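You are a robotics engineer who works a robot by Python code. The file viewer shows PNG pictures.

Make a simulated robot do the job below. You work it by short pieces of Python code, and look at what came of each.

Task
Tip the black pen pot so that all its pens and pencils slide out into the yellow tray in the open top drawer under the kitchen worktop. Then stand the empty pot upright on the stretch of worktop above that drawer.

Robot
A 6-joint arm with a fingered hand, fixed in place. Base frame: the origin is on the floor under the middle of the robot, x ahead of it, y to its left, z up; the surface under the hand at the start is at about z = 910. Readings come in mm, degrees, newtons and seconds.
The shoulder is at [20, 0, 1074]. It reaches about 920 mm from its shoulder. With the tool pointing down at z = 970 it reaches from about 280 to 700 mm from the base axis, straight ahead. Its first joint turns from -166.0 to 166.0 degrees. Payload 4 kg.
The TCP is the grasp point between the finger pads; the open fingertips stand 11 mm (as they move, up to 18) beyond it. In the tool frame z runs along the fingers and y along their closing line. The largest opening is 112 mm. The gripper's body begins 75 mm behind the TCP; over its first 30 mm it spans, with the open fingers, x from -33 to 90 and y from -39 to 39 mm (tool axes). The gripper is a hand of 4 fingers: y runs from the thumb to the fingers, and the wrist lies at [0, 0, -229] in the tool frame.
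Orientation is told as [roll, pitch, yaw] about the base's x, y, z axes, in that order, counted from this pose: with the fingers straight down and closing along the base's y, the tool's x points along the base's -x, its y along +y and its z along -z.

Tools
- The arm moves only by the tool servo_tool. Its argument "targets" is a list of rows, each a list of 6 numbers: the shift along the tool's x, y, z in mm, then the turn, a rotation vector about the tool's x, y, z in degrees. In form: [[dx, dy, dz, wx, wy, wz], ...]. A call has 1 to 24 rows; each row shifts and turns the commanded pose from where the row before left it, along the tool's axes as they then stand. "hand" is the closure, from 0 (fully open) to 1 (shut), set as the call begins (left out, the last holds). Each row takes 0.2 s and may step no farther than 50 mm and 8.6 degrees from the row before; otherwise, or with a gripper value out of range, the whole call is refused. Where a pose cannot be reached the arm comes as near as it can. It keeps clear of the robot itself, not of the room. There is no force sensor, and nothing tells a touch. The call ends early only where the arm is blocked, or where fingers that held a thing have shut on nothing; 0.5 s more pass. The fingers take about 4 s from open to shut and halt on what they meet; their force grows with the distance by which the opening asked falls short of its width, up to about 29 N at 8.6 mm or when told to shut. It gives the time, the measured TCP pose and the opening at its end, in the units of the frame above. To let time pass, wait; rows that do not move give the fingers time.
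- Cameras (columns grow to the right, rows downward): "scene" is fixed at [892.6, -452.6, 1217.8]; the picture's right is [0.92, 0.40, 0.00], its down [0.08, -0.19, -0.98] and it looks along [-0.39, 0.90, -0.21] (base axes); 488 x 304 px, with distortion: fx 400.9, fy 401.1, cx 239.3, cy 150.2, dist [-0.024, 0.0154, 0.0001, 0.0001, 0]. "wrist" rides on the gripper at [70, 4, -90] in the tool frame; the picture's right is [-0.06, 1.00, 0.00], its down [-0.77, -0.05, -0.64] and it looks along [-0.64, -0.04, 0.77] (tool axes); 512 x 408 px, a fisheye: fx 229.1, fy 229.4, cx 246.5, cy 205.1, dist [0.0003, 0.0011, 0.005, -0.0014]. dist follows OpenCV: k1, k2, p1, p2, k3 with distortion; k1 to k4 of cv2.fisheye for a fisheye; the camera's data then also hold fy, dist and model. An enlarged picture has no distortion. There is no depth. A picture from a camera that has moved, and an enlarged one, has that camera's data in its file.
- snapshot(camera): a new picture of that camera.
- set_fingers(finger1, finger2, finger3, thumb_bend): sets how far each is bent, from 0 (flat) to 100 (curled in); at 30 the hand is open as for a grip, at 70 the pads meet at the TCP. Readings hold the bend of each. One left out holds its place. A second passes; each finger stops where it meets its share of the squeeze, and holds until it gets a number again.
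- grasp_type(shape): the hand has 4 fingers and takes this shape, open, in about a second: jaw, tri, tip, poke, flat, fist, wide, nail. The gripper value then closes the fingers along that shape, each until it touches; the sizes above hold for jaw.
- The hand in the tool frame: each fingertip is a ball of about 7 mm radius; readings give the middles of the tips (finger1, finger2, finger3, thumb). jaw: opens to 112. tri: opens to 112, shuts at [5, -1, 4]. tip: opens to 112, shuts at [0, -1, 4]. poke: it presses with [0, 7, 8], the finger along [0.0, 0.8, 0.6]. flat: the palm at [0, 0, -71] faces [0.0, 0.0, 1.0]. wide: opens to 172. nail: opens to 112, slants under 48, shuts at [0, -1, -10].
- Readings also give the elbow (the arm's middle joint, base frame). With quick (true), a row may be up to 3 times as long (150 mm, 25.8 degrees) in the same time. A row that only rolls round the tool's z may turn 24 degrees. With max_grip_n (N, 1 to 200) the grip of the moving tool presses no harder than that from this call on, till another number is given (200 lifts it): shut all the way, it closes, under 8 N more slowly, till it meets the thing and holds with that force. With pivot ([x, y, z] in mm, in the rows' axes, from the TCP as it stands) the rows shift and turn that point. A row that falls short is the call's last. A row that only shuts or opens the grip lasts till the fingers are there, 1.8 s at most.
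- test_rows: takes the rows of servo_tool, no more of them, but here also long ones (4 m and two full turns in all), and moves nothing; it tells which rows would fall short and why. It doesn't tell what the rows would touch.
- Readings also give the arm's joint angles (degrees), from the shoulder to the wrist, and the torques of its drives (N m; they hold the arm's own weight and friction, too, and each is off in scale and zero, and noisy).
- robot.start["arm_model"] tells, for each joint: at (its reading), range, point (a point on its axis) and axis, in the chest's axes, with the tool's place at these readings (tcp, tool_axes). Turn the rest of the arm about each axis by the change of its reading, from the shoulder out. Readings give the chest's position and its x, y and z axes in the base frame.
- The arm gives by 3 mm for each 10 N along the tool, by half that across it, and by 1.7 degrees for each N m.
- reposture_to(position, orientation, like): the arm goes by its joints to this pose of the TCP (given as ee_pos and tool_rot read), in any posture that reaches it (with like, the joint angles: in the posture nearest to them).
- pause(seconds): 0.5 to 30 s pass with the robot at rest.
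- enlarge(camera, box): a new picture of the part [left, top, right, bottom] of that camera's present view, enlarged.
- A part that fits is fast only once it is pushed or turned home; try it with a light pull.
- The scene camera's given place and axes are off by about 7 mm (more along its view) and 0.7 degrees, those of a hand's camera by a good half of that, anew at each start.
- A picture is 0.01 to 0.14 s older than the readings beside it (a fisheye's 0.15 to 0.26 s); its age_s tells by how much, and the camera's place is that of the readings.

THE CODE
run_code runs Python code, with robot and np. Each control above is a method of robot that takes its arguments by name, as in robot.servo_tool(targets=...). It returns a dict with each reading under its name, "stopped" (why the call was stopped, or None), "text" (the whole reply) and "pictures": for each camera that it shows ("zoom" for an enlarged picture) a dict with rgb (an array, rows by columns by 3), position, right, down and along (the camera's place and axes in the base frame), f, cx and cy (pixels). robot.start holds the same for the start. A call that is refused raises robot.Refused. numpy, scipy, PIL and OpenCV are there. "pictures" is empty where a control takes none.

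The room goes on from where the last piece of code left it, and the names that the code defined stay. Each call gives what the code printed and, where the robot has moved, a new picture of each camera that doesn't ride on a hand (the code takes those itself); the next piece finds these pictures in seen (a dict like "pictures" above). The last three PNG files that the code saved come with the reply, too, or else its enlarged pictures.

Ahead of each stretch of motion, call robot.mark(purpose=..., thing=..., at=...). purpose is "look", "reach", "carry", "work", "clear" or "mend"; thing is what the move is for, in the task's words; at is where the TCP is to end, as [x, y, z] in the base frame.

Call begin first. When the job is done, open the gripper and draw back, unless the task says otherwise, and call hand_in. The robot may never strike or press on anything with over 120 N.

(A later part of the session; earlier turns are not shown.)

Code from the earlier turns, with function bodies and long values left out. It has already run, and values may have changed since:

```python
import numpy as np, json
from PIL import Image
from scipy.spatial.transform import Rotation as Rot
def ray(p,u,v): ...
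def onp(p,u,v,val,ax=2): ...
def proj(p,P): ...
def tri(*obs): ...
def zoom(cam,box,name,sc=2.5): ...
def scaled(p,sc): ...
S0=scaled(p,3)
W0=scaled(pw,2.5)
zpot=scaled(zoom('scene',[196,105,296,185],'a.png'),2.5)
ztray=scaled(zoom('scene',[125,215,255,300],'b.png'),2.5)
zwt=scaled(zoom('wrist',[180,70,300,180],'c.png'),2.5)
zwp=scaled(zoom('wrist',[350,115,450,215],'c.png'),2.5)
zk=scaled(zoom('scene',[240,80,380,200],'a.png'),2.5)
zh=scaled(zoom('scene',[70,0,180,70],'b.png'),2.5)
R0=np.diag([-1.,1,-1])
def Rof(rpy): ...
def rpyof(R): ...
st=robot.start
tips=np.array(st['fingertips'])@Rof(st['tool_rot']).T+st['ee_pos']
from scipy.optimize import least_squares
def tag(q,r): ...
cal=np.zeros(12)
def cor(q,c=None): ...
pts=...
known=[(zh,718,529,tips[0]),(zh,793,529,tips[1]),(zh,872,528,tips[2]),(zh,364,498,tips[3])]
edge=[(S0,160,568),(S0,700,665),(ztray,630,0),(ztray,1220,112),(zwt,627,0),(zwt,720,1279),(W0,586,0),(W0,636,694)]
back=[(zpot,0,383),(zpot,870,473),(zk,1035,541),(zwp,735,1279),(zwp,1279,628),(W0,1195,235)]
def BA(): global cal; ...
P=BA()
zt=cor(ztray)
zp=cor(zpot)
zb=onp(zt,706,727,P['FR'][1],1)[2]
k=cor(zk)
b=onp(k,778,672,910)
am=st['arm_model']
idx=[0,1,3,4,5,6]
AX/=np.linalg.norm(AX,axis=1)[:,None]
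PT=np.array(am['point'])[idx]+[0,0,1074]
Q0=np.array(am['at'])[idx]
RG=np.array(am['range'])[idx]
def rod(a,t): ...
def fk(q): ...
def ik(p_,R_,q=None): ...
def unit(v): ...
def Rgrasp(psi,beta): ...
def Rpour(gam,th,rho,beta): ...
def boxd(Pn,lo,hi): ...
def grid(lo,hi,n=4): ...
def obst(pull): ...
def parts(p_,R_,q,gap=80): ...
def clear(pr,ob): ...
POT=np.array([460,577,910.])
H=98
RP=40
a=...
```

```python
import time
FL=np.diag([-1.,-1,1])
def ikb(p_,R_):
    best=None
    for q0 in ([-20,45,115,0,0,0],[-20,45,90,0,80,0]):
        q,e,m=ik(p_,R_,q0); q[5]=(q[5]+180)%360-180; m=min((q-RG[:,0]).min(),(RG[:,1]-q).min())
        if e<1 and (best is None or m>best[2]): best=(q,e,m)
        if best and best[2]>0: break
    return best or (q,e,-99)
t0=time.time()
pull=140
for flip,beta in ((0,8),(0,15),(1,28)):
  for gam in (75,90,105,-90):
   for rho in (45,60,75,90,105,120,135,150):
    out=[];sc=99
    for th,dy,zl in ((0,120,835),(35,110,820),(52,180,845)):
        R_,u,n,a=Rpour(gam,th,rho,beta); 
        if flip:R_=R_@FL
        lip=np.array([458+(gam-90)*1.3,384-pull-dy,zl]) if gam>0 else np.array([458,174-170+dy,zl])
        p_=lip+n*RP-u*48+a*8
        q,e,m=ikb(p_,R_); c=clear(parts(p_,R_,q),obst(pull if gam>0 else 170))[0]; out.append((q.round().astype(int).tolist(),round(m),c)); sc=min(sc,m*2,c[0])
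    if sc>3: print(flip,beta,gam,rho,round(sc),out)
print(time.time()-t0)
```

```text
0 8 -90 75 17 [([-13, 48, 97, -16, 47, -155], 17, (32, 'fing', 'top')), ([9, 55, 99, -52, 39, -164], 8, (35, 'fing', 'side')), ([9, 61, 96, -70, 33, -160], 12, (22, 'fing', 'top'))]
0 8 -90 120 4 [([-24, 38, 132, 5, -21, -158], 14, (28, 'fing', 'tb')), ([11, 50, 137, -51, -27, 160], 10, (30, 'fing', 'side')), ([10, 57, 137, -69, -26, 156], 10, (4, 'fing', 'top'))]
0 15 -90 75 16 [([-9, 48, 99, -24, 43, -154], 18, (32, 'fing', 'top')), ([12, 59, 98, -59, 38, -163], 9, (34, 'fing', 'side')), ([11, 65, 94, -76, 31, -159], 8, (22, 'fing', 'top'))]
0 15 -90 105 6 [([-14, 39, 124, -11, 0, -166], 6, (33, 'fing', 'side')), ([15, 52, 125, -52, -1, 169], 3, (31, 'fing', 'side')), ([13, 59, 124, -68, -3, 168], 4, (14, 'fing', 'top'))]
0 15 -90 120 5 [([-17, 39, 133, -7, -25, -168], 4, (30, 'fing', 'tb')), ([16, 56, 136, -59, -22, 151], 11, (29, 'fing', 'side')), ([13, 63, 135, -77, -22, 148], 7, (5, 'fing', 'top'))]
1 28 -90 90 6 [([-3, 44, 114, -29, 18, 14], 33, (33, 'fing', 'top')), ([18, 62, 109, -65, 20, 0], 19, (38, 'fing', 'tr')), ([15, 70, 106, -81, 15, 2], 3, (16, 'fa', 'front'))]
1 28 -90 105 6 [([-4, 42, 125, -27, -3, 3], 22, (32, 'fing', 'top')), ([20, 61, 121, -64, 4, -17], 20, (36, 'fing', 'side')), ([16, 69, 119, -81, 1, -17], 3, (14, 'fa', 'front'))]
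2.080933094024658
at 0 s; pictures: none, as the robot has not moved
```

```python
def pourpose(pull,gam,th,rho,beta,dy,zl,hg=48):
    R_,u,n,a=Rpour(gam,th,rho,beta); h=np.array([np.cos(np.radians(gam)),np.sin(np.radians(gam)),0])
    c=np.array([456,279-pull,zl]); lip=c+h*(105-dy)
    return lip+n*RP-u*(H-hg)+a*8,R_
t0=time.time()
for pull in (150,195):
 for beta in (8,):
  for gam in (55,70,90,110,125,-55,-70,-90,-110,-125):
    s=''
    for th,dy,zl in ((0,120,835),(35,110,820),(52,180,845)):
        L=[]
        for rho in range(-10,190,10):
            p_,R_=pourpose(pull,gam,th,rho,beta,dy,zl)
            q,e,m=ikb(p_,R_); c=clear(parts(p_,R_,q),obst(pull))[0]; sc=min(m*2,c[0])
            if sc>6:L.append('%d:%d'%(rho,sc))
        s+=' | '+' '.join(L)
    print(pull,beta,gam,s)
print(time.time()-t0)
```

```text
150 8 55  | 90:11 100:18 110:26 120:25 130:21 140:19 | 120:27 130:16 | 50:10 60:20 70:12 120:9 130:6
150 8 70  | 30:7 40:10 50:15 60:13 70:16 80:14 90:17 100:22 110:30 120:24 130:19 | 130:15 | 50:17 60:24 70:29 80:19
150 8 90  | 50:11 60:23 70:31 80:33 90:33 100:36 110:33 120:27 130:22 140:18 150:12 |  | 40:9 50:21 60:34 70:38 80:36 90:25
150 8 110  | 40:7 50:15 60:26 70:35 80:41 90:41 100:33 110:28 120:23 | 50:10 | 50:15 60:27 70:37 80:41 90:37 100:27
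150 8 125  | 30:8 40:15 50:23 60:31 70:34 80:40 90:40 100:33 110:26 120:21 | 60:11 70:12 | 20:6 60:18 70:32 80:42 90:39 100:34 110:23
150 8 -55  | 90:7 | 100:12 110:24 120:22 130:22 140:19 150:15 | 110:8 120:16 130:16 140:9
150 8 -70  |  | 70:30 110:17 120:27 130:24 140:12 | 110:9
150 8 -90  | 60:10 70:10 80:10 90:12 100:12 110:15 120:15 130:16 140:14 | 60:27 70:30 80:10 120:17 130:6 | 
150 8 -110  |  | 50:21 60:38 70:37 80:25 90:16 100:9 | 60:11 70:11
150 8 -125  |  | 40:11 50:33 60:36 70:38 80:33 90:26 100:20 110:13 | 50:14 60:16 70:8
195 8 55  | 90:11 100:18 110:26 120:25 130:21 140:19 | 50:20 60:24 70:24 80:26 90:31 100:37 130:24 | 50:22 60:29 70:25 80:14 130:6
195 8 70  | 50:10 60:13 70:16 80:14 90:17 100:22 110:26 120:24 130:19 | 40:15 50:26 60:27 70:28 80:28 90:31 100:37 140:6 | 40:17 50:27 60:36 70:35 80:29 90:15
195 8 90  | 50:7 60:19 70:31 80:33 90:33 100:36 110:33 120:27 130:22 150:12 | 40:12 50:26 60:34 70:32 80:33 90:34 100:33 110:34 | 40:8 50:21 60:33 70:40 80:40 90:33 100:16
195 8 110  | 50:14 60:25 70:35 80:41 90:41 100:33 110:28 120:23 130:19 | 50:7 60:19 70:28 80:36 90:32 100:30 110:30 120:22 | 60:20 70:32 80:38 90:43 100:34 110:16
195 8 125  | 30:10 40:16 50:23 60:31 70:34 80:40 90:40 100:33 110:26 120:21 130:16 | 60:8 70:17 80:23 90:29 100:34 110:30 120:28 | 60:9 70:23 80:38 90:44 100:41 110:30 120:9
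195 8 -55  | 30:8 50:19 60:12 70:12 80:14 90:11 | 50:7 70:9 100:19 110:24 120:22 130:21 140:13 150:14 | 110:16 120:18 130:16 140:15
195 8 -70  | 30:10 50:23 120:8 130:7 | 70:21 100:9 110:24 120:26 130:25 140:14 | 80:15 110:15 120:26 130:22
195 8 -90  | 60:35 70:34 80:24 90:18 100:16 110:16 120:20 130:14 140:6 | 60:25 70:23 110:8 120:18 | 70:18 80:11 110:11 120:18
195 8 -110  | 50:21 60:23 70:28 80:35 90:43 100:38 110:31 120:24 130:19 140:16 150:15 | 50:17 60:26 70:27 80:17 90:6 | 60:17 70:29 80:12 120:6
195 8 -125  | 50:16 60:21 70:27 80:35 90:43 100:38 110:31 120:25 130:21 140:19 150:8 | 50:23 60:24 70:28 80:30 90:25 100:20 110:10 | 50:11 60:29 70:29 80:16 90:6 120:6
9.46802306175232
at 0 s; pictures: none, as the robot has not moved
```

```python
def sim(keys,yfront,yfar,mus=(.2,.3,.45,.6,.8),Ls=(175,145),T=None,dt=2.5e-4):
    keys=np.array(keys,float); T=T or keys[-1,0]+.5
    mu=np.repeat(mus,len(Ls)); L=np.tile(Ls,len(mus))-8.; r=4.; I=L**2/12
    def pot(t):
        y,z,th=[np.interp(t,keys[:,0],keys[:,i]) for i in(1,2,3)]; return y+1j*z,np.exp(-1j*np.radians(th))
    lip,u=pot(0); c=lip+u*(-94+r+L/2+1j*r); a=np.full(len(L),np.angle(u)); v=0*c; w=0*a
    K=1.2e5;C=250
    for t in np.arange(0,T,dt):
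        lip,u=pot(t); l2,u2=pot(t+dt); vl=(l2-lip)/dt; wp=np.angle(u2/u)/dt
        e=np.exp(1j*a); Pc=[];N=[];D=[];V=[]
        o=np.ones(len(L))
        for s in(1,-1):
            P_=c+s*e*L/2; lo=(P_-lip)/u; ins=(lo.real<0)&(lo.real>-100)&(lo.imag>-1)&(lo.imag<78); vp=vl+1j*wp*(P_-lip)
            for n,d,vv in((1j*o,768+r-P_.imag,0*vp),(-o+0j,(P_.real+r-yfar)*(P_.imag<810)*(P_.real<yfar+2),0*vp),(o+0j,(yfront+r-P_.real)*(P_.imag<810)*(P_.real>yfront-1),0*vp),(1j*u*o,(r-lo.imag)*ins,vp),(-1j*u*o,(lo.imag+r-76)*ins,vp),(u*o,(-94+r-lo.real)*ins,vp)):
                Pc.append(P_);N.append(n);D.append(d);V.append(vv)
        for k,vk in((lip,vl),(yfront+810j,0),(yfar+810j,0)):
            s=np.clip(((k-c)/e).real,-L/2,L/2); P_=c+e*s; dd=P_-k; Pc.append(P_);N.append(dd/(abs(dd)+1e-9));D.append(r-abs(dd));V.append(vk*o+0j)
        Pc,N,D,V=map(np.array,(Pc,N,D,V)); rr=Pc-N*r-c; vr=(v+1j*w*rr-V)/N
        fn=np.maximum(K*D-C*vr.real,0)*(D>0); ft=-np.clip(600*vr.imag,-mu*fn,mu*fn); F=(fn+1j*ft)*N
        v=v+dt*(F.sum(0)-9810j); w=w+dt*(np.conj(rr)*F).imag.sum(0)/I; c=c+dt*v; a=a+dt*w
    e=np.exp(1j*a); tail=c-e*(L/2+r)
    return [(float(m),int(l+8),int(t.real-yfront),int(np.degrees(x))) for m,l,t,x in zip(mu,L,tail,a)]
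t0=time.time()
print('no pull',sim([(0,180,822,-5),(1,180,818,35),(1.4,165,818,45),(2.4,100,850,55)],177,381),time.time()-t0)
print('pull160',sim([(0,100,830,-5),(1,105,820,35),(1.4,90,822,45),(2.4,35,845,52)],17,221),time.time()-t0)
```

```text
no pull [(0.2, 175, 26, 0), (0.2, 145, 34, 0), (0.3, 175, -7, -14), (0.3, 145, 7, 0), (0.45, 175, -64, -25), (0.45, 145, -41, -26), (0.6, 175, -71, -28), (0.6, 145, -51, -31), (0.8, 175, -72, -29), (0.8, 145, -53, -33)] 2.0436313152313232
pull160 [(0.2, 175, 27, 0), (0.2, 145, 57, 0), (0.3, 175, 27, 0), (0.3, 145, 57, 0), (0.45, 175, 4, 0), (0.45, 145, 29, 0), (0.6, 175, 13, -29), (0.6, 145, 6, 0), (0.8, 175, 9, -31), (0.8, 145, 14, -35)] 4.005511999130249
at 0 s; pictures: none, as the robot has not moved
```

```python
from scipy.interpolate import CubicSpline, PchipInterpolator
from scipy.spatial.transform import RotationSpline
last=st
def cur(): return np.array(last['ee_pos'],float),Rof(last['tool_rot'])
def path(wps,v=35,w=6,n=None,start=None):
    wps=[start or cur()]+list(wps); Ps=np.array([a for a,b in wps],float); Rs=Rot.from_matrix([b for a,b in wps])
    seg=np.maximum(np.linalg.norm(np.diff(Ps,axis=0),axis=1)/v,np.degrees((Rs[:-1].inv()*Rs[1:]).magnitude())/w)+1e-3
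    s=np.r_[0,np.cumsum(seg)]; n=n or int(np.ceil(s[-1]))+2
    k=np.arange(n)+.5; sp=np.minimum(1,np.minimum(k,n-k)/2); u=np.minimum(np.cumsum(sp)/sp.sum()*s[-1],s[-1])
    return list(zip(PchipInterpolator(s,Ps)(u),RotationSpline(s,Rs)(u).as_matrix()))
def rows_of(ps,start=None):
    p0,R_=start or cur(); out=[]
    for p1,R1 in ps:
        out.append([float(x) for x in np.r_[R_.T@(p1-p0),np.degrees(Rot.from_matrix(R_.T@R1).as_rotvec())]]); p0,R_=p1,R1
    return out
def show(r): print({k:r.get(k) for k in('stopped','t','ee_pos','tool_rot','finger_gap','bend','fingertips','joint angles','joint torques')})
def run(ps,**kw):
    global last
    rows=rows_of(ps)
    for i in range(0,len(rows),24):
        last=robot.servo_tool(targets=rows[i:i+24],**kw)
        if last['stopped']: print(last['text']); break
    show(last); return last
def snap(cam,name,sc=None):
    sc=sc or (3 if cam=='scene' else 2.5)
    r=robot.snapshot(camera=cam); q=r['pictures'][cam]; im=Image.fromarray(q['rgb']); im.resize((int(im.width*sc),int(im.height*sc)),Image.LANCZOS).save(name)
    q=scaled(q,sc); return tag(q,r) if cam=='wrist' else q
def zm(cam,box,name):
    q=scaled(zoom(cam,box,name),2.5); return tag(q,last) if cam=='wrist' else q
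Rt=Rof([0,0,1.5])
ps=path([([458,172,860],Rt)],v=38)
print(len(ps),robot.test_rows(targets=rows_of(ps))['text'])
robot.mark(purpose='reach',thing='yellow tray',at=[458,175,798])
run(ps,hand=0.7)
W1=snap('wrist','a.png'); S1=snap('scene','b.png'); z1=zm('scene',[110,190,260,300],'c.png')
```

```text
14 every row is in reach
fingertips at the last pose, as now bent (base frame): [[437.0, 232.0, 855.0], [456.0, 233.0, 855.0], [475.0, 233.0, 855.0], [459.0, 107.0, 857.0]]
{'stopped': None, 't': 3.2, 'ee_pos': [457.3, 171.7, 860.7], 'tool_rot': [0.1, 0.0, 1.5], 'finger_gap': 33.0, 'bend': [58.0, 58.0, 58.0, 58.0], 'fingertips': [[18.9, 23.1, 5.4], [0.7, 22.7, 5.2], [-18.9, 23.0, 4.8], [0.2, -24.7, 2.4]], 'joint angles': [-21.3, 42.8, 0.0, 108.2, -0.2, 29.1, -70.0], 'joint torques': [-0.53, -19.04, 0.24, -3.41, 0.04, 0.02, 0.03]}
Traceback (most recent call last):
  File "code10", line 36, in <module>
    W1=snap('wrist','a.png'); S1=snap('scene','b.png'); z1=zm('scene',[110,190,260,300],'c.png')
  File "code10", line 28, in snap
    q=scaled(q,sc); return tag(q,r) if cam=='wrist' else q
                           ~~~^^^^^
  File "code5", line 4, in tag
    q['ee']=np.array(r['ee_pos']); q['R']=Rof(r['tool_rot']); return q
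                     ~^^^^^^^^^^
KeyError: 'ee_pos'
at 3 s; pictures: scene, a.png
```

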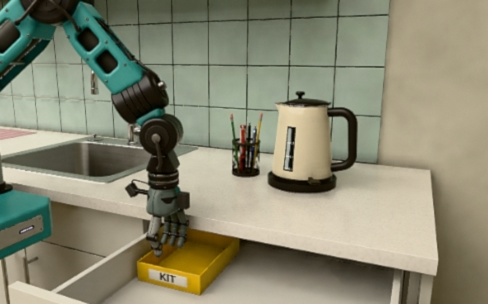

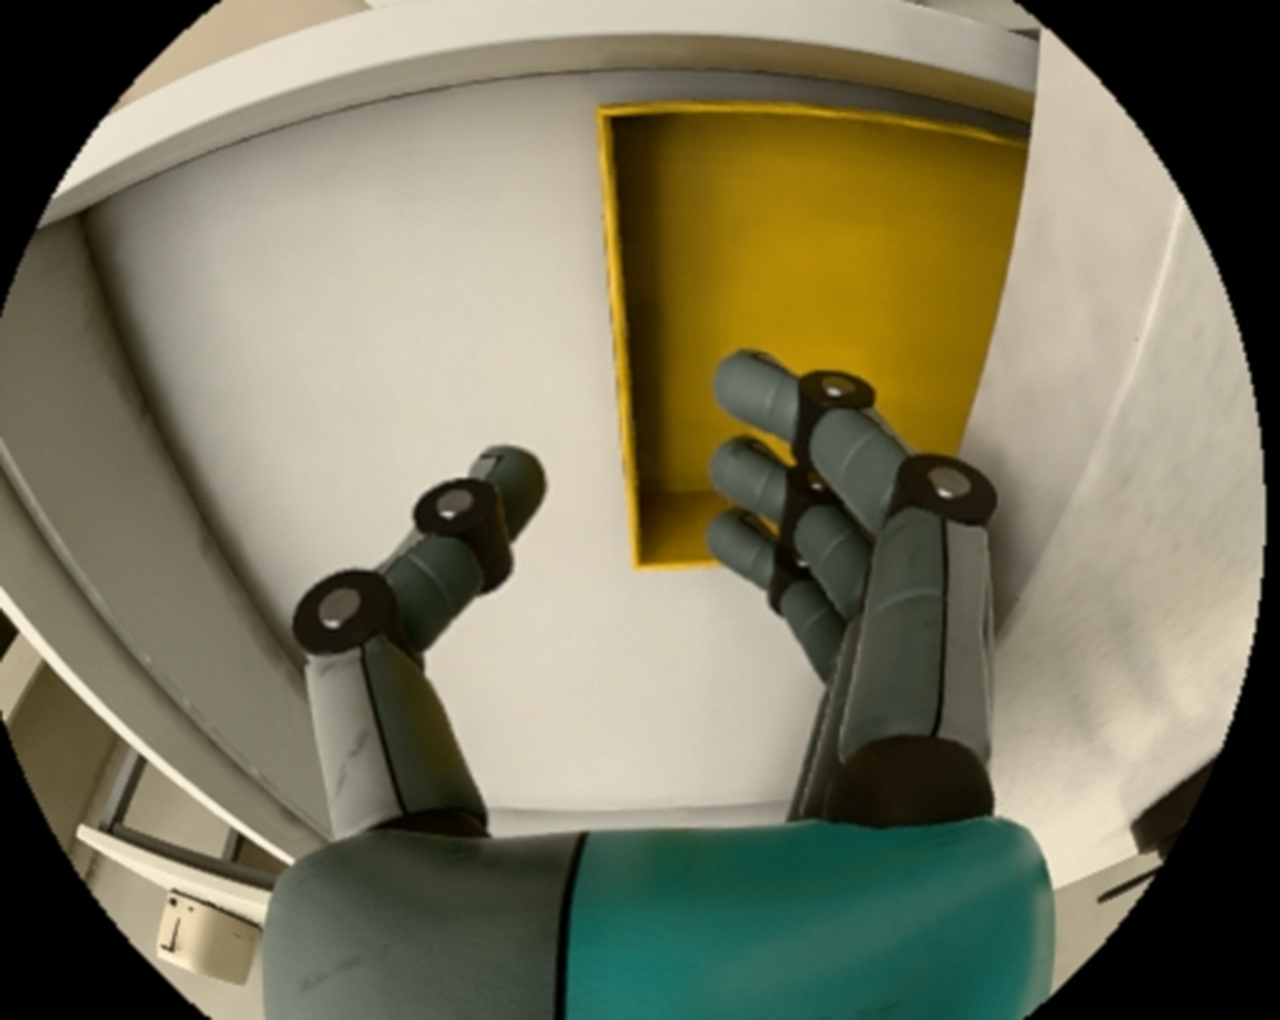

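```python
def snap(cam,name,sc=None):
    sc=sc or (3 if cam=='scene' else 2.5)
    r=robot.snapshot(camera=cam); q=r['pictures'][cam]; im=Image.fromarray(q['rgb']); im.resize((int(im.width*sc),int(im.height*sc)),Image.LANCZOS).save(name)
    q=scaled(q,sc); return tag(q,last) if cam=='wrist' else q
W1=snap('wrist','w.png'); S1=snap('scene','b.png'); z1=zm('scene',[100,170,260,300],'c.png'); z2=zm('scene',[70,50,230,200],'a.png')
def ontool(q,u,v,val,ax=0):
    o,d=ray(cor(q),u,v); o=q['R'].T@(o-q['ee']); d=q['R'].T@d; return o+d*(val-o[ax])/d[ax]
print('now f',[ontool(W1,*uv,27) for uv in[(948,485),(997,497),(836,386)]],'t',[ontool(W1,*uv,9) for uv in[(340,608),(293,620),(455,502)]])
print('open f',[ontool(W0,*uv,27) for uv in[(996,497),(1043,512),(963,400)]],'t',[ontool(W0,*uv,9) for uv in[(325,613),(281,630),(321,513)]])
print('tray',tri((cor(W1),597,106),(cor(ztray),134,421)),tri((cor(W1),636,570),(cor(ztray),703,550)))
print('worktop top edge',[onp(cor(W1),*uv,910) for uv in[(1178,205),(1137,345),(1080,500)]])
print('worktop bottom edge',[onp(cor(W1),*uv,233,1) for uv in[(1040,40),(1020,220),(965,440)]])
print('front floor line',[onp(cor(W1),*uv,766) for uv in[(82,216),(150,420),(290,650)]])
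print('front top line',[onp(cor(W1),*uv,842) for uv in[(0,440),(150,662),(330,835)]])
print('side',[onp(cor(W1),*uv,766) for uv in[(620,70),(300,122)]],[onp(cor(W1),*uv,842) for uv in[(620,33),(300,90)]])
```

```text
now f [array([ 27.  ,  45.61, -36.86]), array([ 27.  ,  52.2 , -39.84]), array([27.  , 38.16, -9.15])] t [array([  9.  , -42.78, -37.32]), array([  9.  , -50.92, -40.02]), array([  9.  , -28.68, -11.99])]
open f [array([ 27.  ,  52.4 , -40.01]), array([ 27.  ,  58.71, -43.62]), array([ 27.  ,  61.23, -13.71])] t [array([  9.  , -45.76, -38.76]), array([  9.  , -53.  , -42.54]), array([  9.  , -57.52, -13.13])]
tray (array([384.6, 169.9, 810.8]), [0.3, 0.3]) (array([532.2, 175.7, 809.1]), [0.6, 0.6])
worktop top edge [array([386.63, 227.3 , 910.  ]), array([401.94, 226.91, 910.  ]), array([422.13, 228.09, 910.  ])]
worktop bottom edge [array([368.53, 233.  , 876.47]), array([396.39, 233.  , 876.83]), array([435.27, 233.  , 876.94])]
front floor line [array([374.32, -44.5 , 766.  ]), array([475.44, -48.65, 766.  ]), array([643.58, -40.66, 766.  ])]
front top line [array([435.04, -49.88, 842.  ]), array([559.42, -50.86, 842.  ]), array([773.1 , -50.24, 842.  ])]
side [array([372.74, 175.99, 766.  ]), array([372.52,  72.22, 766.  ])] [array([371.77, 175.71, 842.  ]), array([372.22, 115.25, 842.  ])]
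at 3 s; pictures: b.png, c.png, a.png
```

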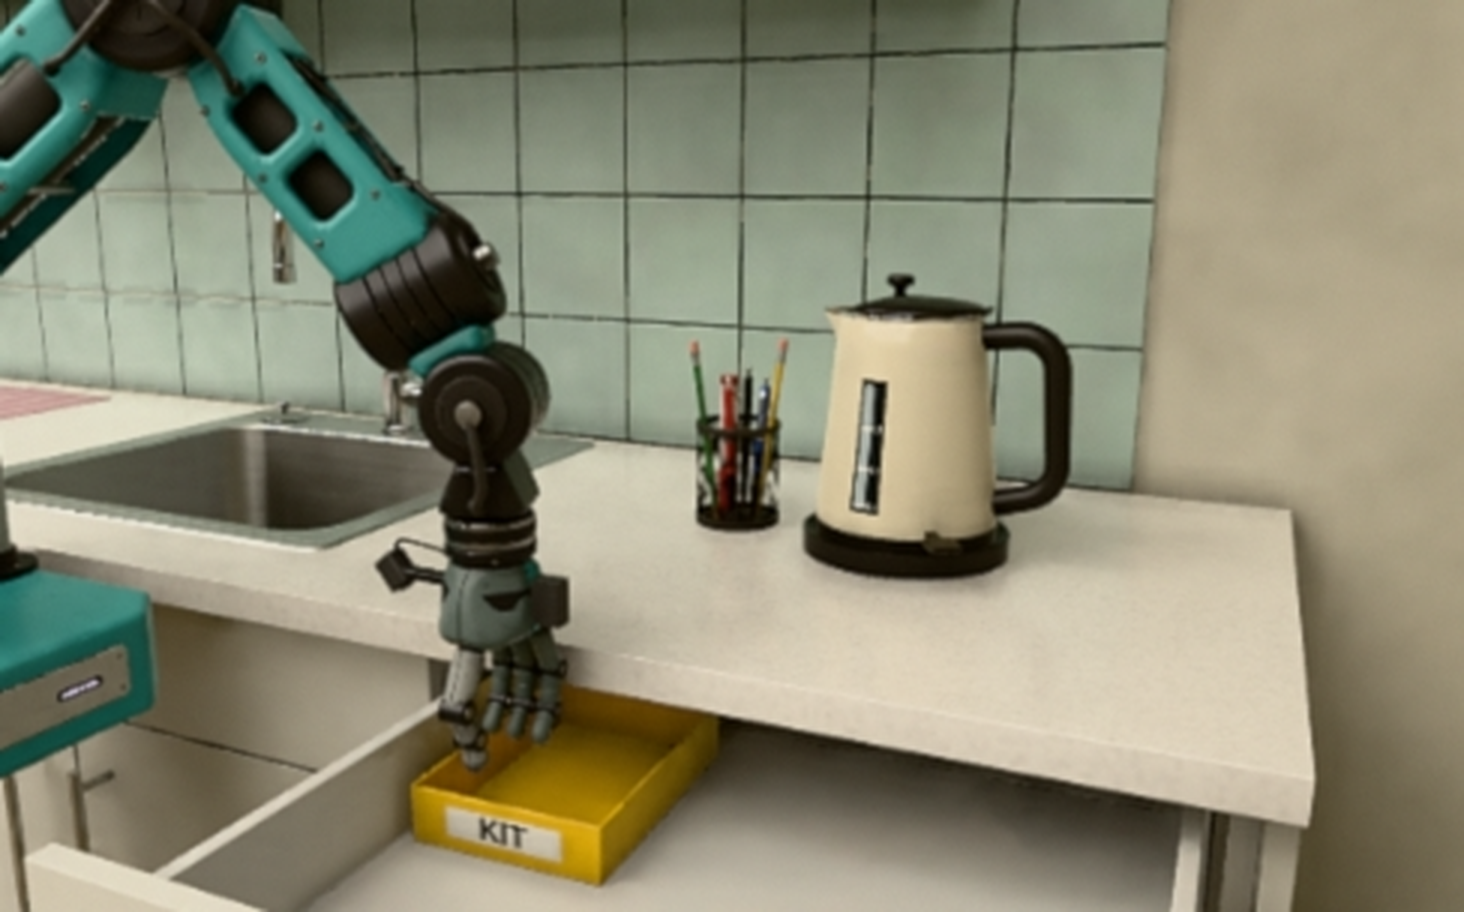

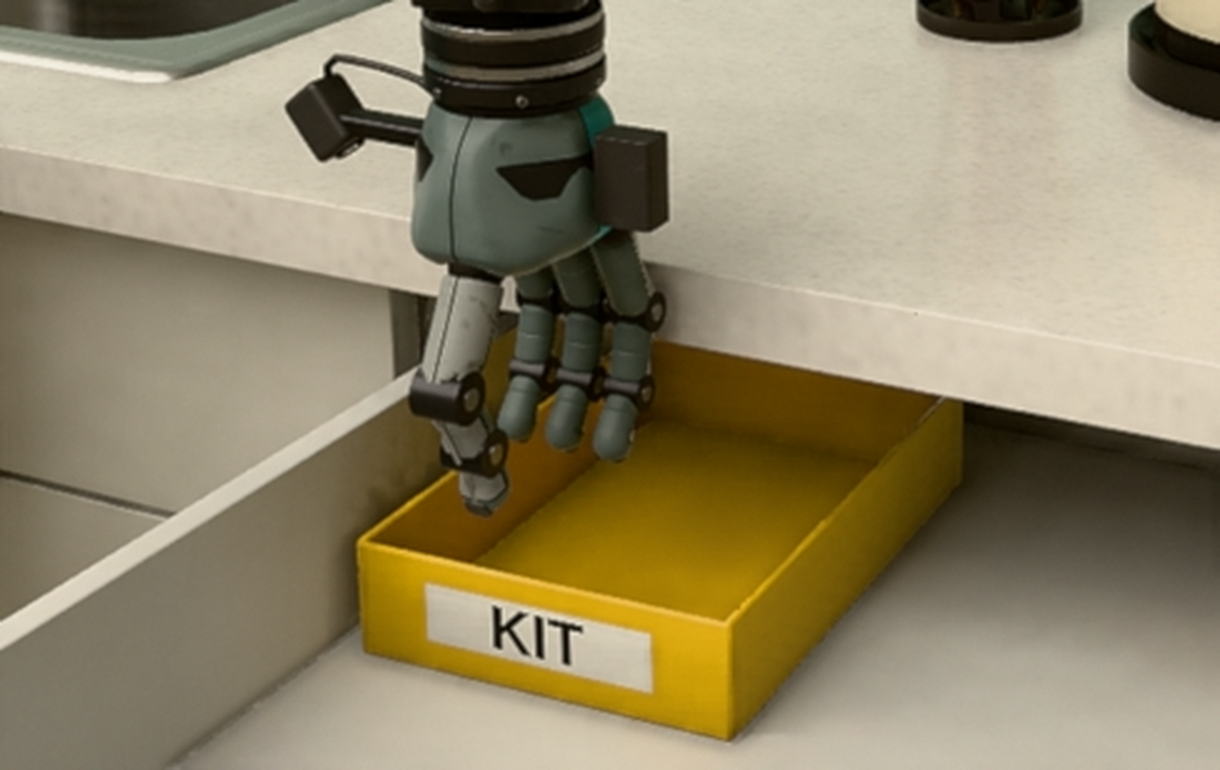

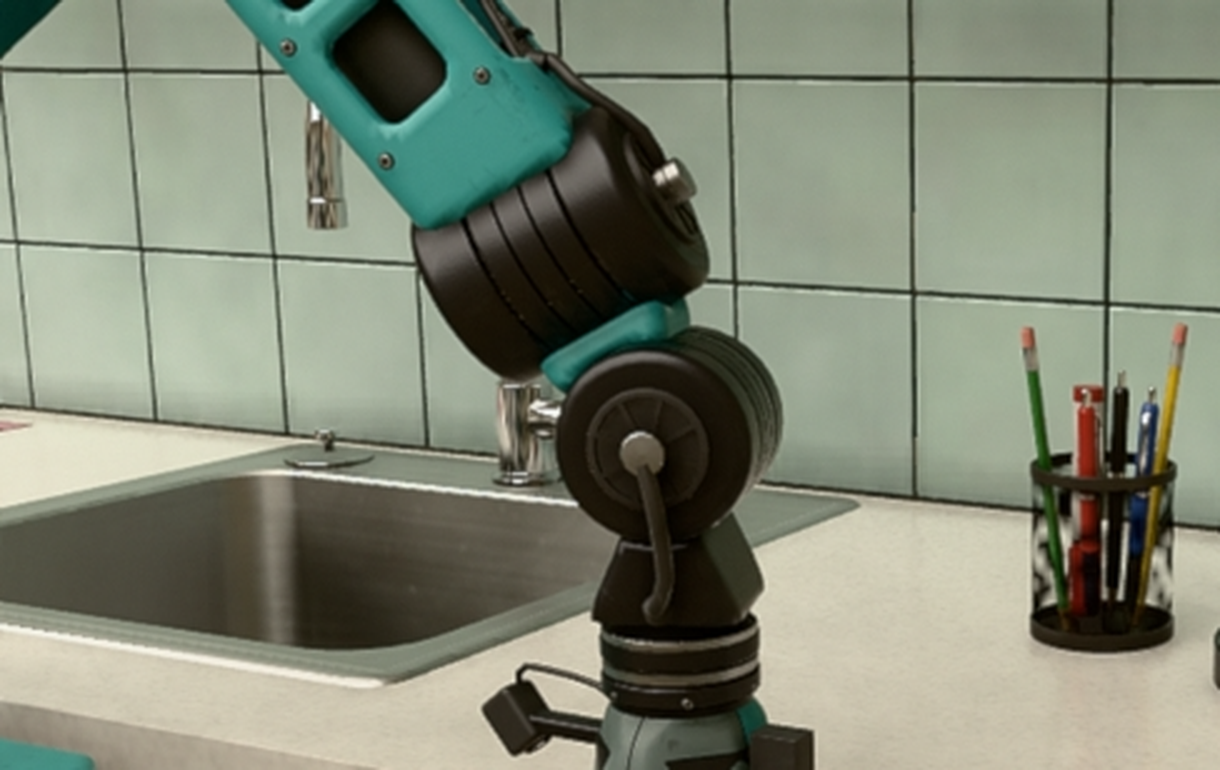

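```python
Rt=Rof([0,0,2])
run(path([([458,170.5,830],Rt),([458,173.5,799],Rt)],v=20))
last=robot.servo_tool(targets=[[0,0,0,0,0,0]],hand=1.0,max_grip_n=10); show(last)
W2=snap('wrist','a.png'); z3=zm('scene',[100,190,260,300],'c.png')
```

```text
{'stopped': None, 't': 4.8, 'ee_pos': [458.6, 171.0, 797.5], 'tool_rot': [0.1, 0.1, 1.9], 'finger_gap': 33.0, 'bend': [58.0, 58.0, 58.0, 58.0], 'fingertips': [[18.9, 23.1, 5.4], [0.7, 22.7, 5.2], [-18.9, 23.0, 4.8], [0.2, -24.7, 2.4]], 'joint angles': [-21.4, 50.5, 0.0, 107.5, -0.2, 22.1, -70.5], 'joint torques': [-0.41, -19.53, 0.24, -3.29, -0.08, 0.12, 0.05]}
{'stopped': None, 't': 6.7, 'ee_pos': [458.6, 171.1, 797.8], 'tool_rot': [0.2, 0.0, 2.1], 'finger_gap': 0.0, 'bend': [73.0, 71.0, 73.0, 70.0], 'fingertips': [[18.9, 1.2, 4.7], [0.0, 4.6, 5.2], [-18.5, 1.9, 3.8], [-0.4, -6.8, 2.9]], 'joint angles': [-21.4, 50.4, 0.0, 107.5, -0.2, 22.1, -70.5], 'joint torques': [-0.32, -19.32, 0.13, -3.21, -0.03, 0.1, 0.04]}
at 7 s; pictures: scene, a.png, c.png
```

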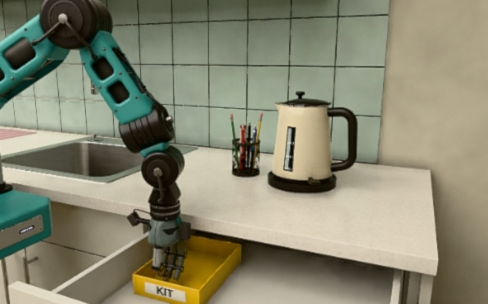

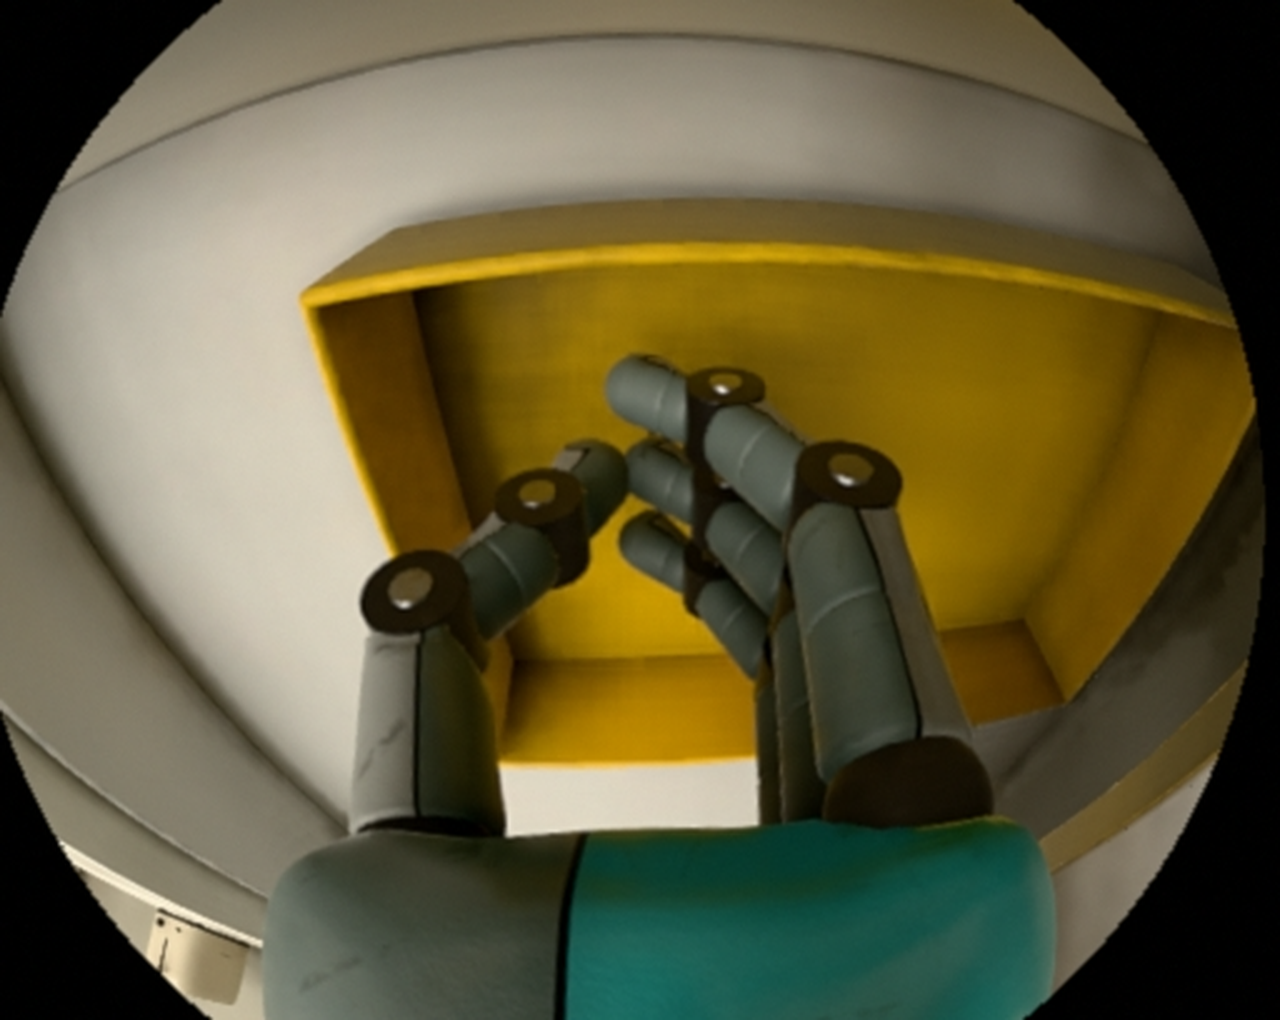

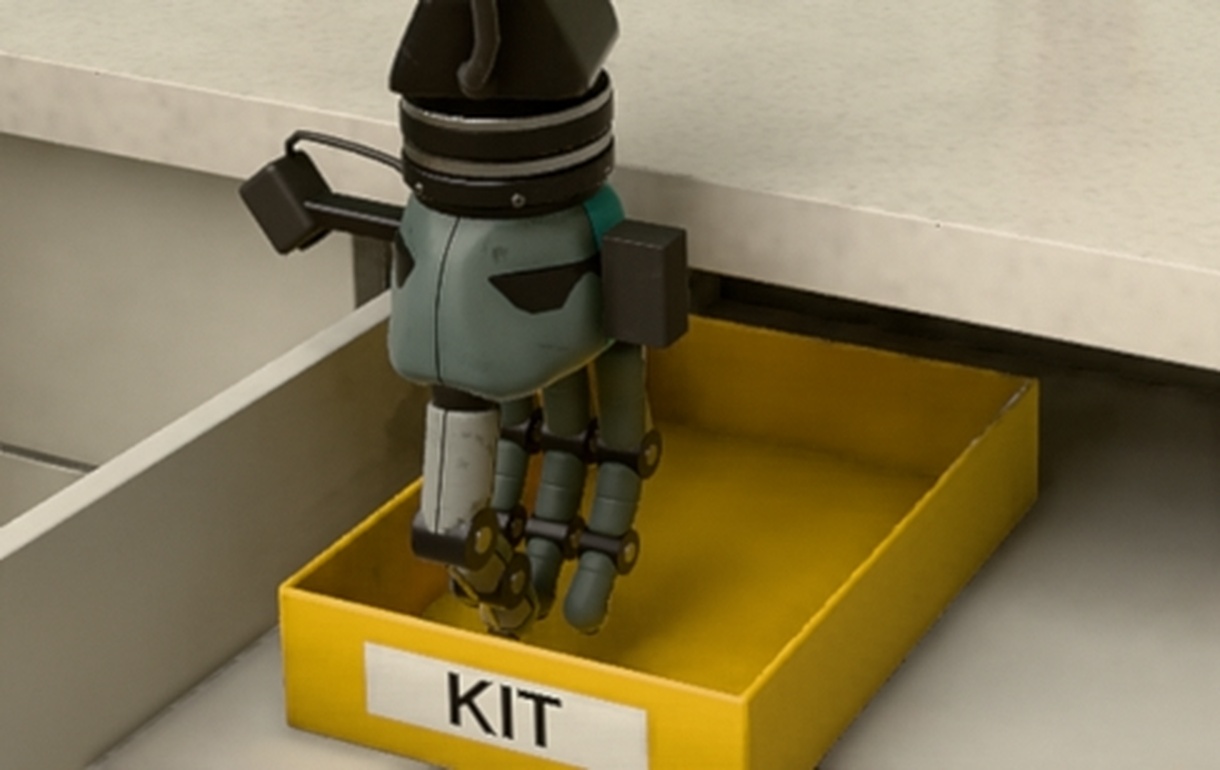

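```python
z4=zm('scene',[115,215,255,303],'a.png'); S2=snap('scene','b.png')
c2=cor(W2); c3=cor(z3)
print('FL',tri((c2,299,296),(c3,280,585)),'FR',tri((c2,499,768),(c3,747,701)),'BR',onp(c3,1039,378,809.5),onp(c2,1066,706,809.5))
print('front floor line',[onp(c2,*uv,766) for uv in[(50,480),(200,682),(340,818)]])
print('side',[onp(c2,*uv,766) for uv in[(620,34),(300,86)]])
print('box',[ontool(z3,*uv,y,1) for uv in[(604,240),(668,245),(688,228),(668,347)] for y in (15,30)])
print('cam',[ontool(z3,*uv,4,1) for uv in[(238,190),(285,254),(297,132)]])
```

```text
FL (array([408. , 124.7, 811.2]), [0.1, 0.1]) FR (array([557.9, 129.8, 810.9]), [1.3, 1.3]) BR [549.86 340.   809.5 ] [558.99 345.61 809.5 ]
front floor line [array([465.56, -54.26, 766.  ]), array([596.18, -47.66, 766.  ]), array([773.91, -41.51, 766.  ])]
side [array([369.91, 175.73, 766.  ]), array([369.88, 107.37, 766.  ])]
Traceback (most recent call last):
  File "code13", line 7, in <module>
    print('box',[ontool(z3,*uv,y,1) for uv in[(604,240),(668,245),(688,228),(668,347)] for y in (15,30)])
                 ~~~~~~^^^^^^^^^^^^
  File "code11", line 8, in ontool
    o,d=ray(cor(q),u,v); o=q['R'].T@(o-q['ee']); d=q['R'].T@d; return o+d*(val-o[ax])/d[ax]
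                           ~^^^^^
KeyError: 'R'
at 7 s; pictures: a.png, b.png
```

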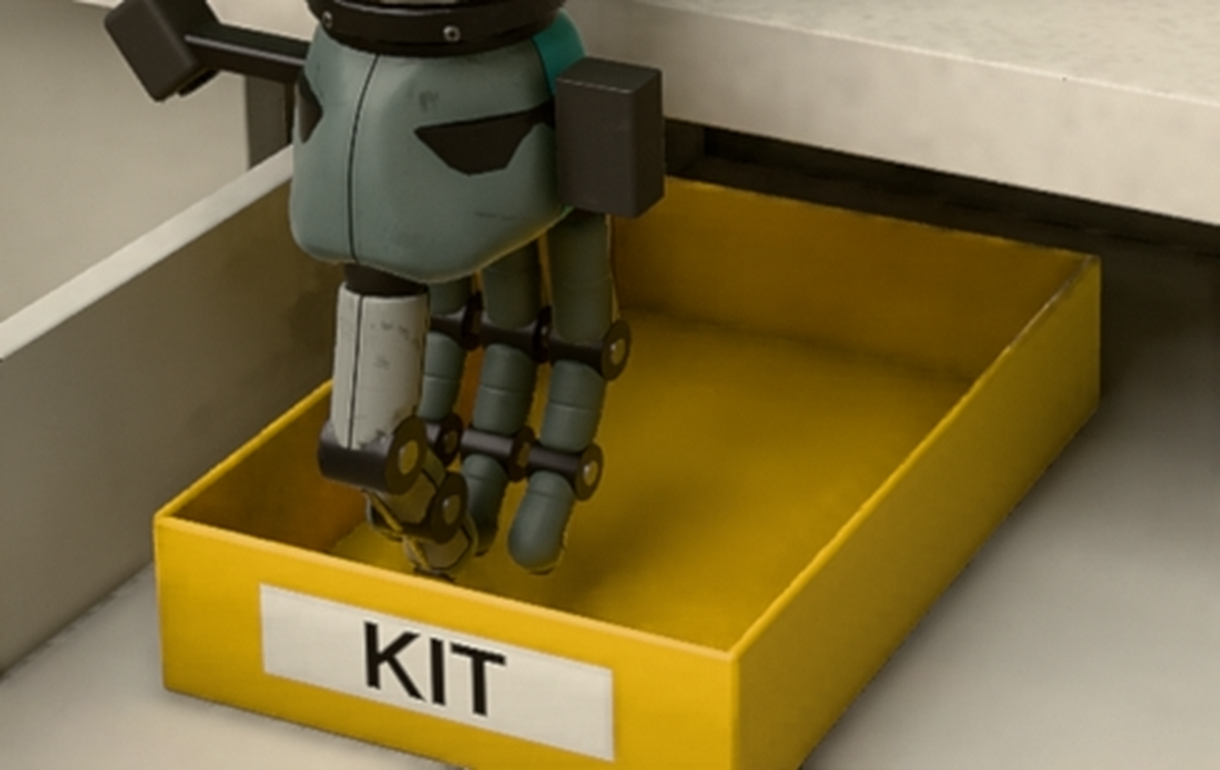

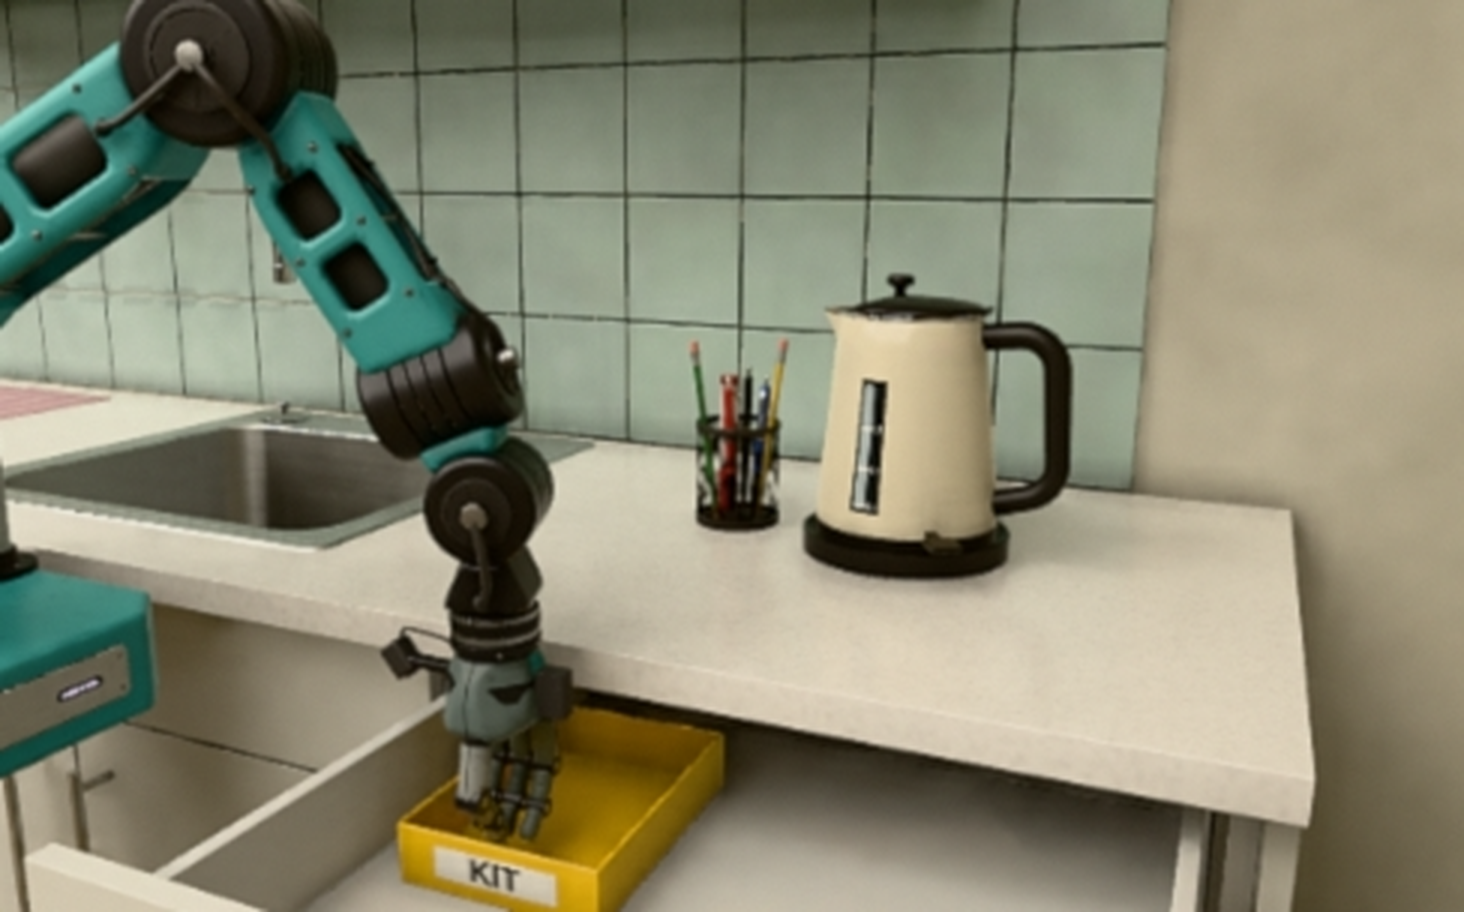

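```python
def sc_tool(q,u,v,val,ax):
    p_,R_=cur(); o,d=ray(cor(q),u,v); o=R_.T@(o-p_); d=R_.T@d; return o+d*(val-o[ax])/d[ax]
print('box',[sc_tool(z3,*uv,y,1).round() for uv,y in[((604,240),10),((668,245),10),((688,228),30),((668,347),10)]])
print('cam',[sc_tool(z3,*uv,4,1).round() for uv in[(238,190),(285,254),(297,132)]])
def obst2(xc,y0):
    y1=y0+212
    return {'top':([-900,231,877],[950,860,910]),'side':([345,-60,750],[372,440,843]),'front':([327,-77,720],[930,-59,875]),'fr2':([357,-60,750],[900,-47,843]),
     'tl':([xc-77,y0,766],[xc-73,y1,811]),'tr':([xc+73,y0,766],[xc+77,y1,811]),'tf':([xc-75,y0,766],[xc+75,y0+3,811]),'tb':([xc-75,y1-3,766],[xc+75,y1,811]),'base':([-150,-150,700],[150,150,920])}
def cyl(c,a,r,h):
    e1=unit(np.cross(a,[.3,.5,.8]));e2=np.cross(a,e1); t=np.linspace(0,2*np.pi,16,endpoint=False)
    return np.concatenate([c+a*s+r*(np.outer(np.cos(t),e1)+np.outer(np.sin(t),e2)) for s in np.linspace(-h,h,5)])
def parts(p_,R_,q,gap=80):
    _,_,js,axs=fk(q); T=lambda A:np.array(A,float)@R_.T+p_; g=gap/2+7
    fg=((g,4),(g+5,-12),(49,-38),(30,-68))
    return {'palm':(T(grid([-33,-39,-116],[33,39,-71])),0),'box':(T(grid([-48,8,-108],[-28,36,-74],2)),0),'cam':(T(grid([60,-10,-116],[92,18,-80],3)),0),
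     'fing':(T([[x,y,z] for x in(-19,0,19) for y,z in fg]+[[0,-y,z] for y,z in fg]),9),
     'wr':(T([[0,0,z] for z in np.linspace(-125,-200,5)]),33),'j5':(cyl(js[4],axs[4],36,48),0),'j4':(cyl(js[3],axs[3],39,48),0),'fa':(np.linspace(js[2],js[3],6),45)}
for y0 in (127,40,2):
 for beta in (5,12):
  for gam in (80,92,105):
    s=''
    for th,dy,zl in ((0,115,832),(35,100,818),(52,180,845)):
        L=[]
        for rho in range(20,130,10):
            R_,u,n,a=Rpour(gam,th,rho,beta); h=np.array([np.cos(np.radians(gam)),np.sin(np.radians(gam)),0])
            p_=np.array([481,y0+106,zl])+h*(103-dy)+n*RP-u*48+a*8
            q,e,m=ikb(p_,R_); c=clear(parts(p_,R_,q),obst2(481,y0))[0]; sc=min(m*2,c[0])
            if sc>0:L.append('%d:%d%s'%(rho,sc,c[1][0] if c[0]<2*m else ''))
        s+=' | '+' '.join(L)
    print(y0,beta,gam,s)
```

```text
box [array([ -25.,   10., -109.]), array([ -45.,   10., -111.]), array([ -41.,   30., -108.]), array([-44.,  10., -80.])]
cam [array([  97.,    4., -108.]), array([ 81.,   4., -90.]), array([  75.,    4., -130.])]
127 5 80  | 50:4c 60:8p 70:10p 80:17p 90:25p 100:22c 110:16c 120:8c |  | 
127 5 92  | 50:4c 60:12c 70:18c 80:23c 90:25f 100:22c 110:16c 120:8c |  | 
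127 5 105  | 50:4c 60:12c 70:15f 80:14f 90:13f 100:12f 110:6p 120:2p |  | 
127 12 80  | 70:1p 80:9p 90:13c 100:9c 110:4c |  | 
127 12 92  | 60:1c 70:7c 80:11c 90:13c 100:9c 110:4c |  | 
127 12 105  | 60:1c 70:7c 80:10f 90:9f 100:8f |  | 
40 5 80  | 30:9 40:15 50:23 60:30f 70:32f 80:36f 90:43f 100:37f 110:30f 120:25f |  | 40:13j 50:20c 60:17c 70:17c 80:18c 90:5
40 5 92  | 30:2 40:12 50:22 60:33 70:40f 80:42f 90:44f 100:39f 110:34f 120:29f |  | 40:21 50:30c 60:24c 70:19c 80:18c 90:18c
40 5 105  | 20:9 30:8 40:15 50:24 60:36f 70:39f 80:44f 90:41f 100:35f 110:29f 120:25f |  | 40:7 50:31 60:33c 70:26c 80:20c 90:17c 100:16c
40 12 80  | 30:18c 40:21c 50:28c 60:30f 70:32f 80:36f 90:40c 100:39f 110:32f 120:27f |  | 50:5j 60:17j 70:18 80:5
40 12 92  | 30:10 40:17 50:26 60:37 70:40c 80:40c 90:40c 100:38f 110:35f 120:30f |  | 50:6j 60:17j 70:22c 80:21c 90:4
40 12 105  | 30:2 40:16 50:25 60:36f 70:39f 80:41c 90:38c 100:33f 110:29f 120:26f |  | 50:14j 60:21j 70:27c 80:22c 90:20c 100:0
2 5 80  | 30:1 40:9 50:18 60:29 70:32f 80:36f 90:43f 100:37f 110:30f 120:25f |  | 30:7j 40:24j 50:35j 60:40 70:40 80:34 90:19
2 5 92  | 40:9 50:18 60:30 70:40f 80:42f 90:44f 100:39f 110:34f 120:29f | 30:6j 40:11c 50:4c | 40:16 50:34 60:42 70:45 80:42 90:32 100:9
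2 5 105  | 20:7 40:13 50:22 60:33 70:39f 80:44f 90:41f 100:35f 110:29f 120:25f | 40:14 50:20c 60:12c 70:5c | 50:23 60:37 70:49 80:48 90:41 100:27
2 12 80  | 30:10 40:16 50:24 60:30f 70:32f 80:36f 90:43f 100:39f 110:32f 120:27f |  | 50:10j 60:21j 70:25 80:16
2 12 92  | 30:2 40:12 50:21 60:33 70:40f 80:42f 90:42f 100:38f 110:35f 120:30f | 40:2j | 40:5j 50:16j 60:25j 70:31 80:27 90:14
2 12 105  | 20:7 40:13 50:22 60:33 70:39f 80:44f 90:39f 100:33f 110:29f 120:26f | 40:14c 50:13c 60:6c 70:1c | 50:13 60:28 70:35 80:34 90:27 100:11
at 7 s; pictures: none, as the robot has not moved
```

```python
robot.mark(purpose='work',thing='yellow tray (slide it out from under the worktop)',at=[484,23,796])
run(path([([482,157,796],Rt),([483,130,796],Rt),([484,23,796],Rt)],v=18))
W3=snap('wrist','a.png'); S3=snap('scene','b.png')
```

```text
{'stopped': None, 't': 9.4, 'ee_pos': [482.9, 23.9, 797.2], 'tool_rot': [-0.3, -0.1, 1.9], 'finger_gap': 0.0, 'bend': [73.0, 70.0, 73.0, 70.0], 'fingertips': [[18.9, 1.2, 4.7], [0.0, 4.6, 5.2], [-18.5, 1.9, 3.8], [0.0, -5.2, 2.8]], 'joint angles': [-3.2, 50.0, 0.0, 109.3, 0.3, 20.5, -88.9], 'joint torques': [-0.08, -18.87, 0.18, -2.88, 0.09, 0.01, 0.01]}
at 9 s; pictures: scene, a.png, b.png
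```

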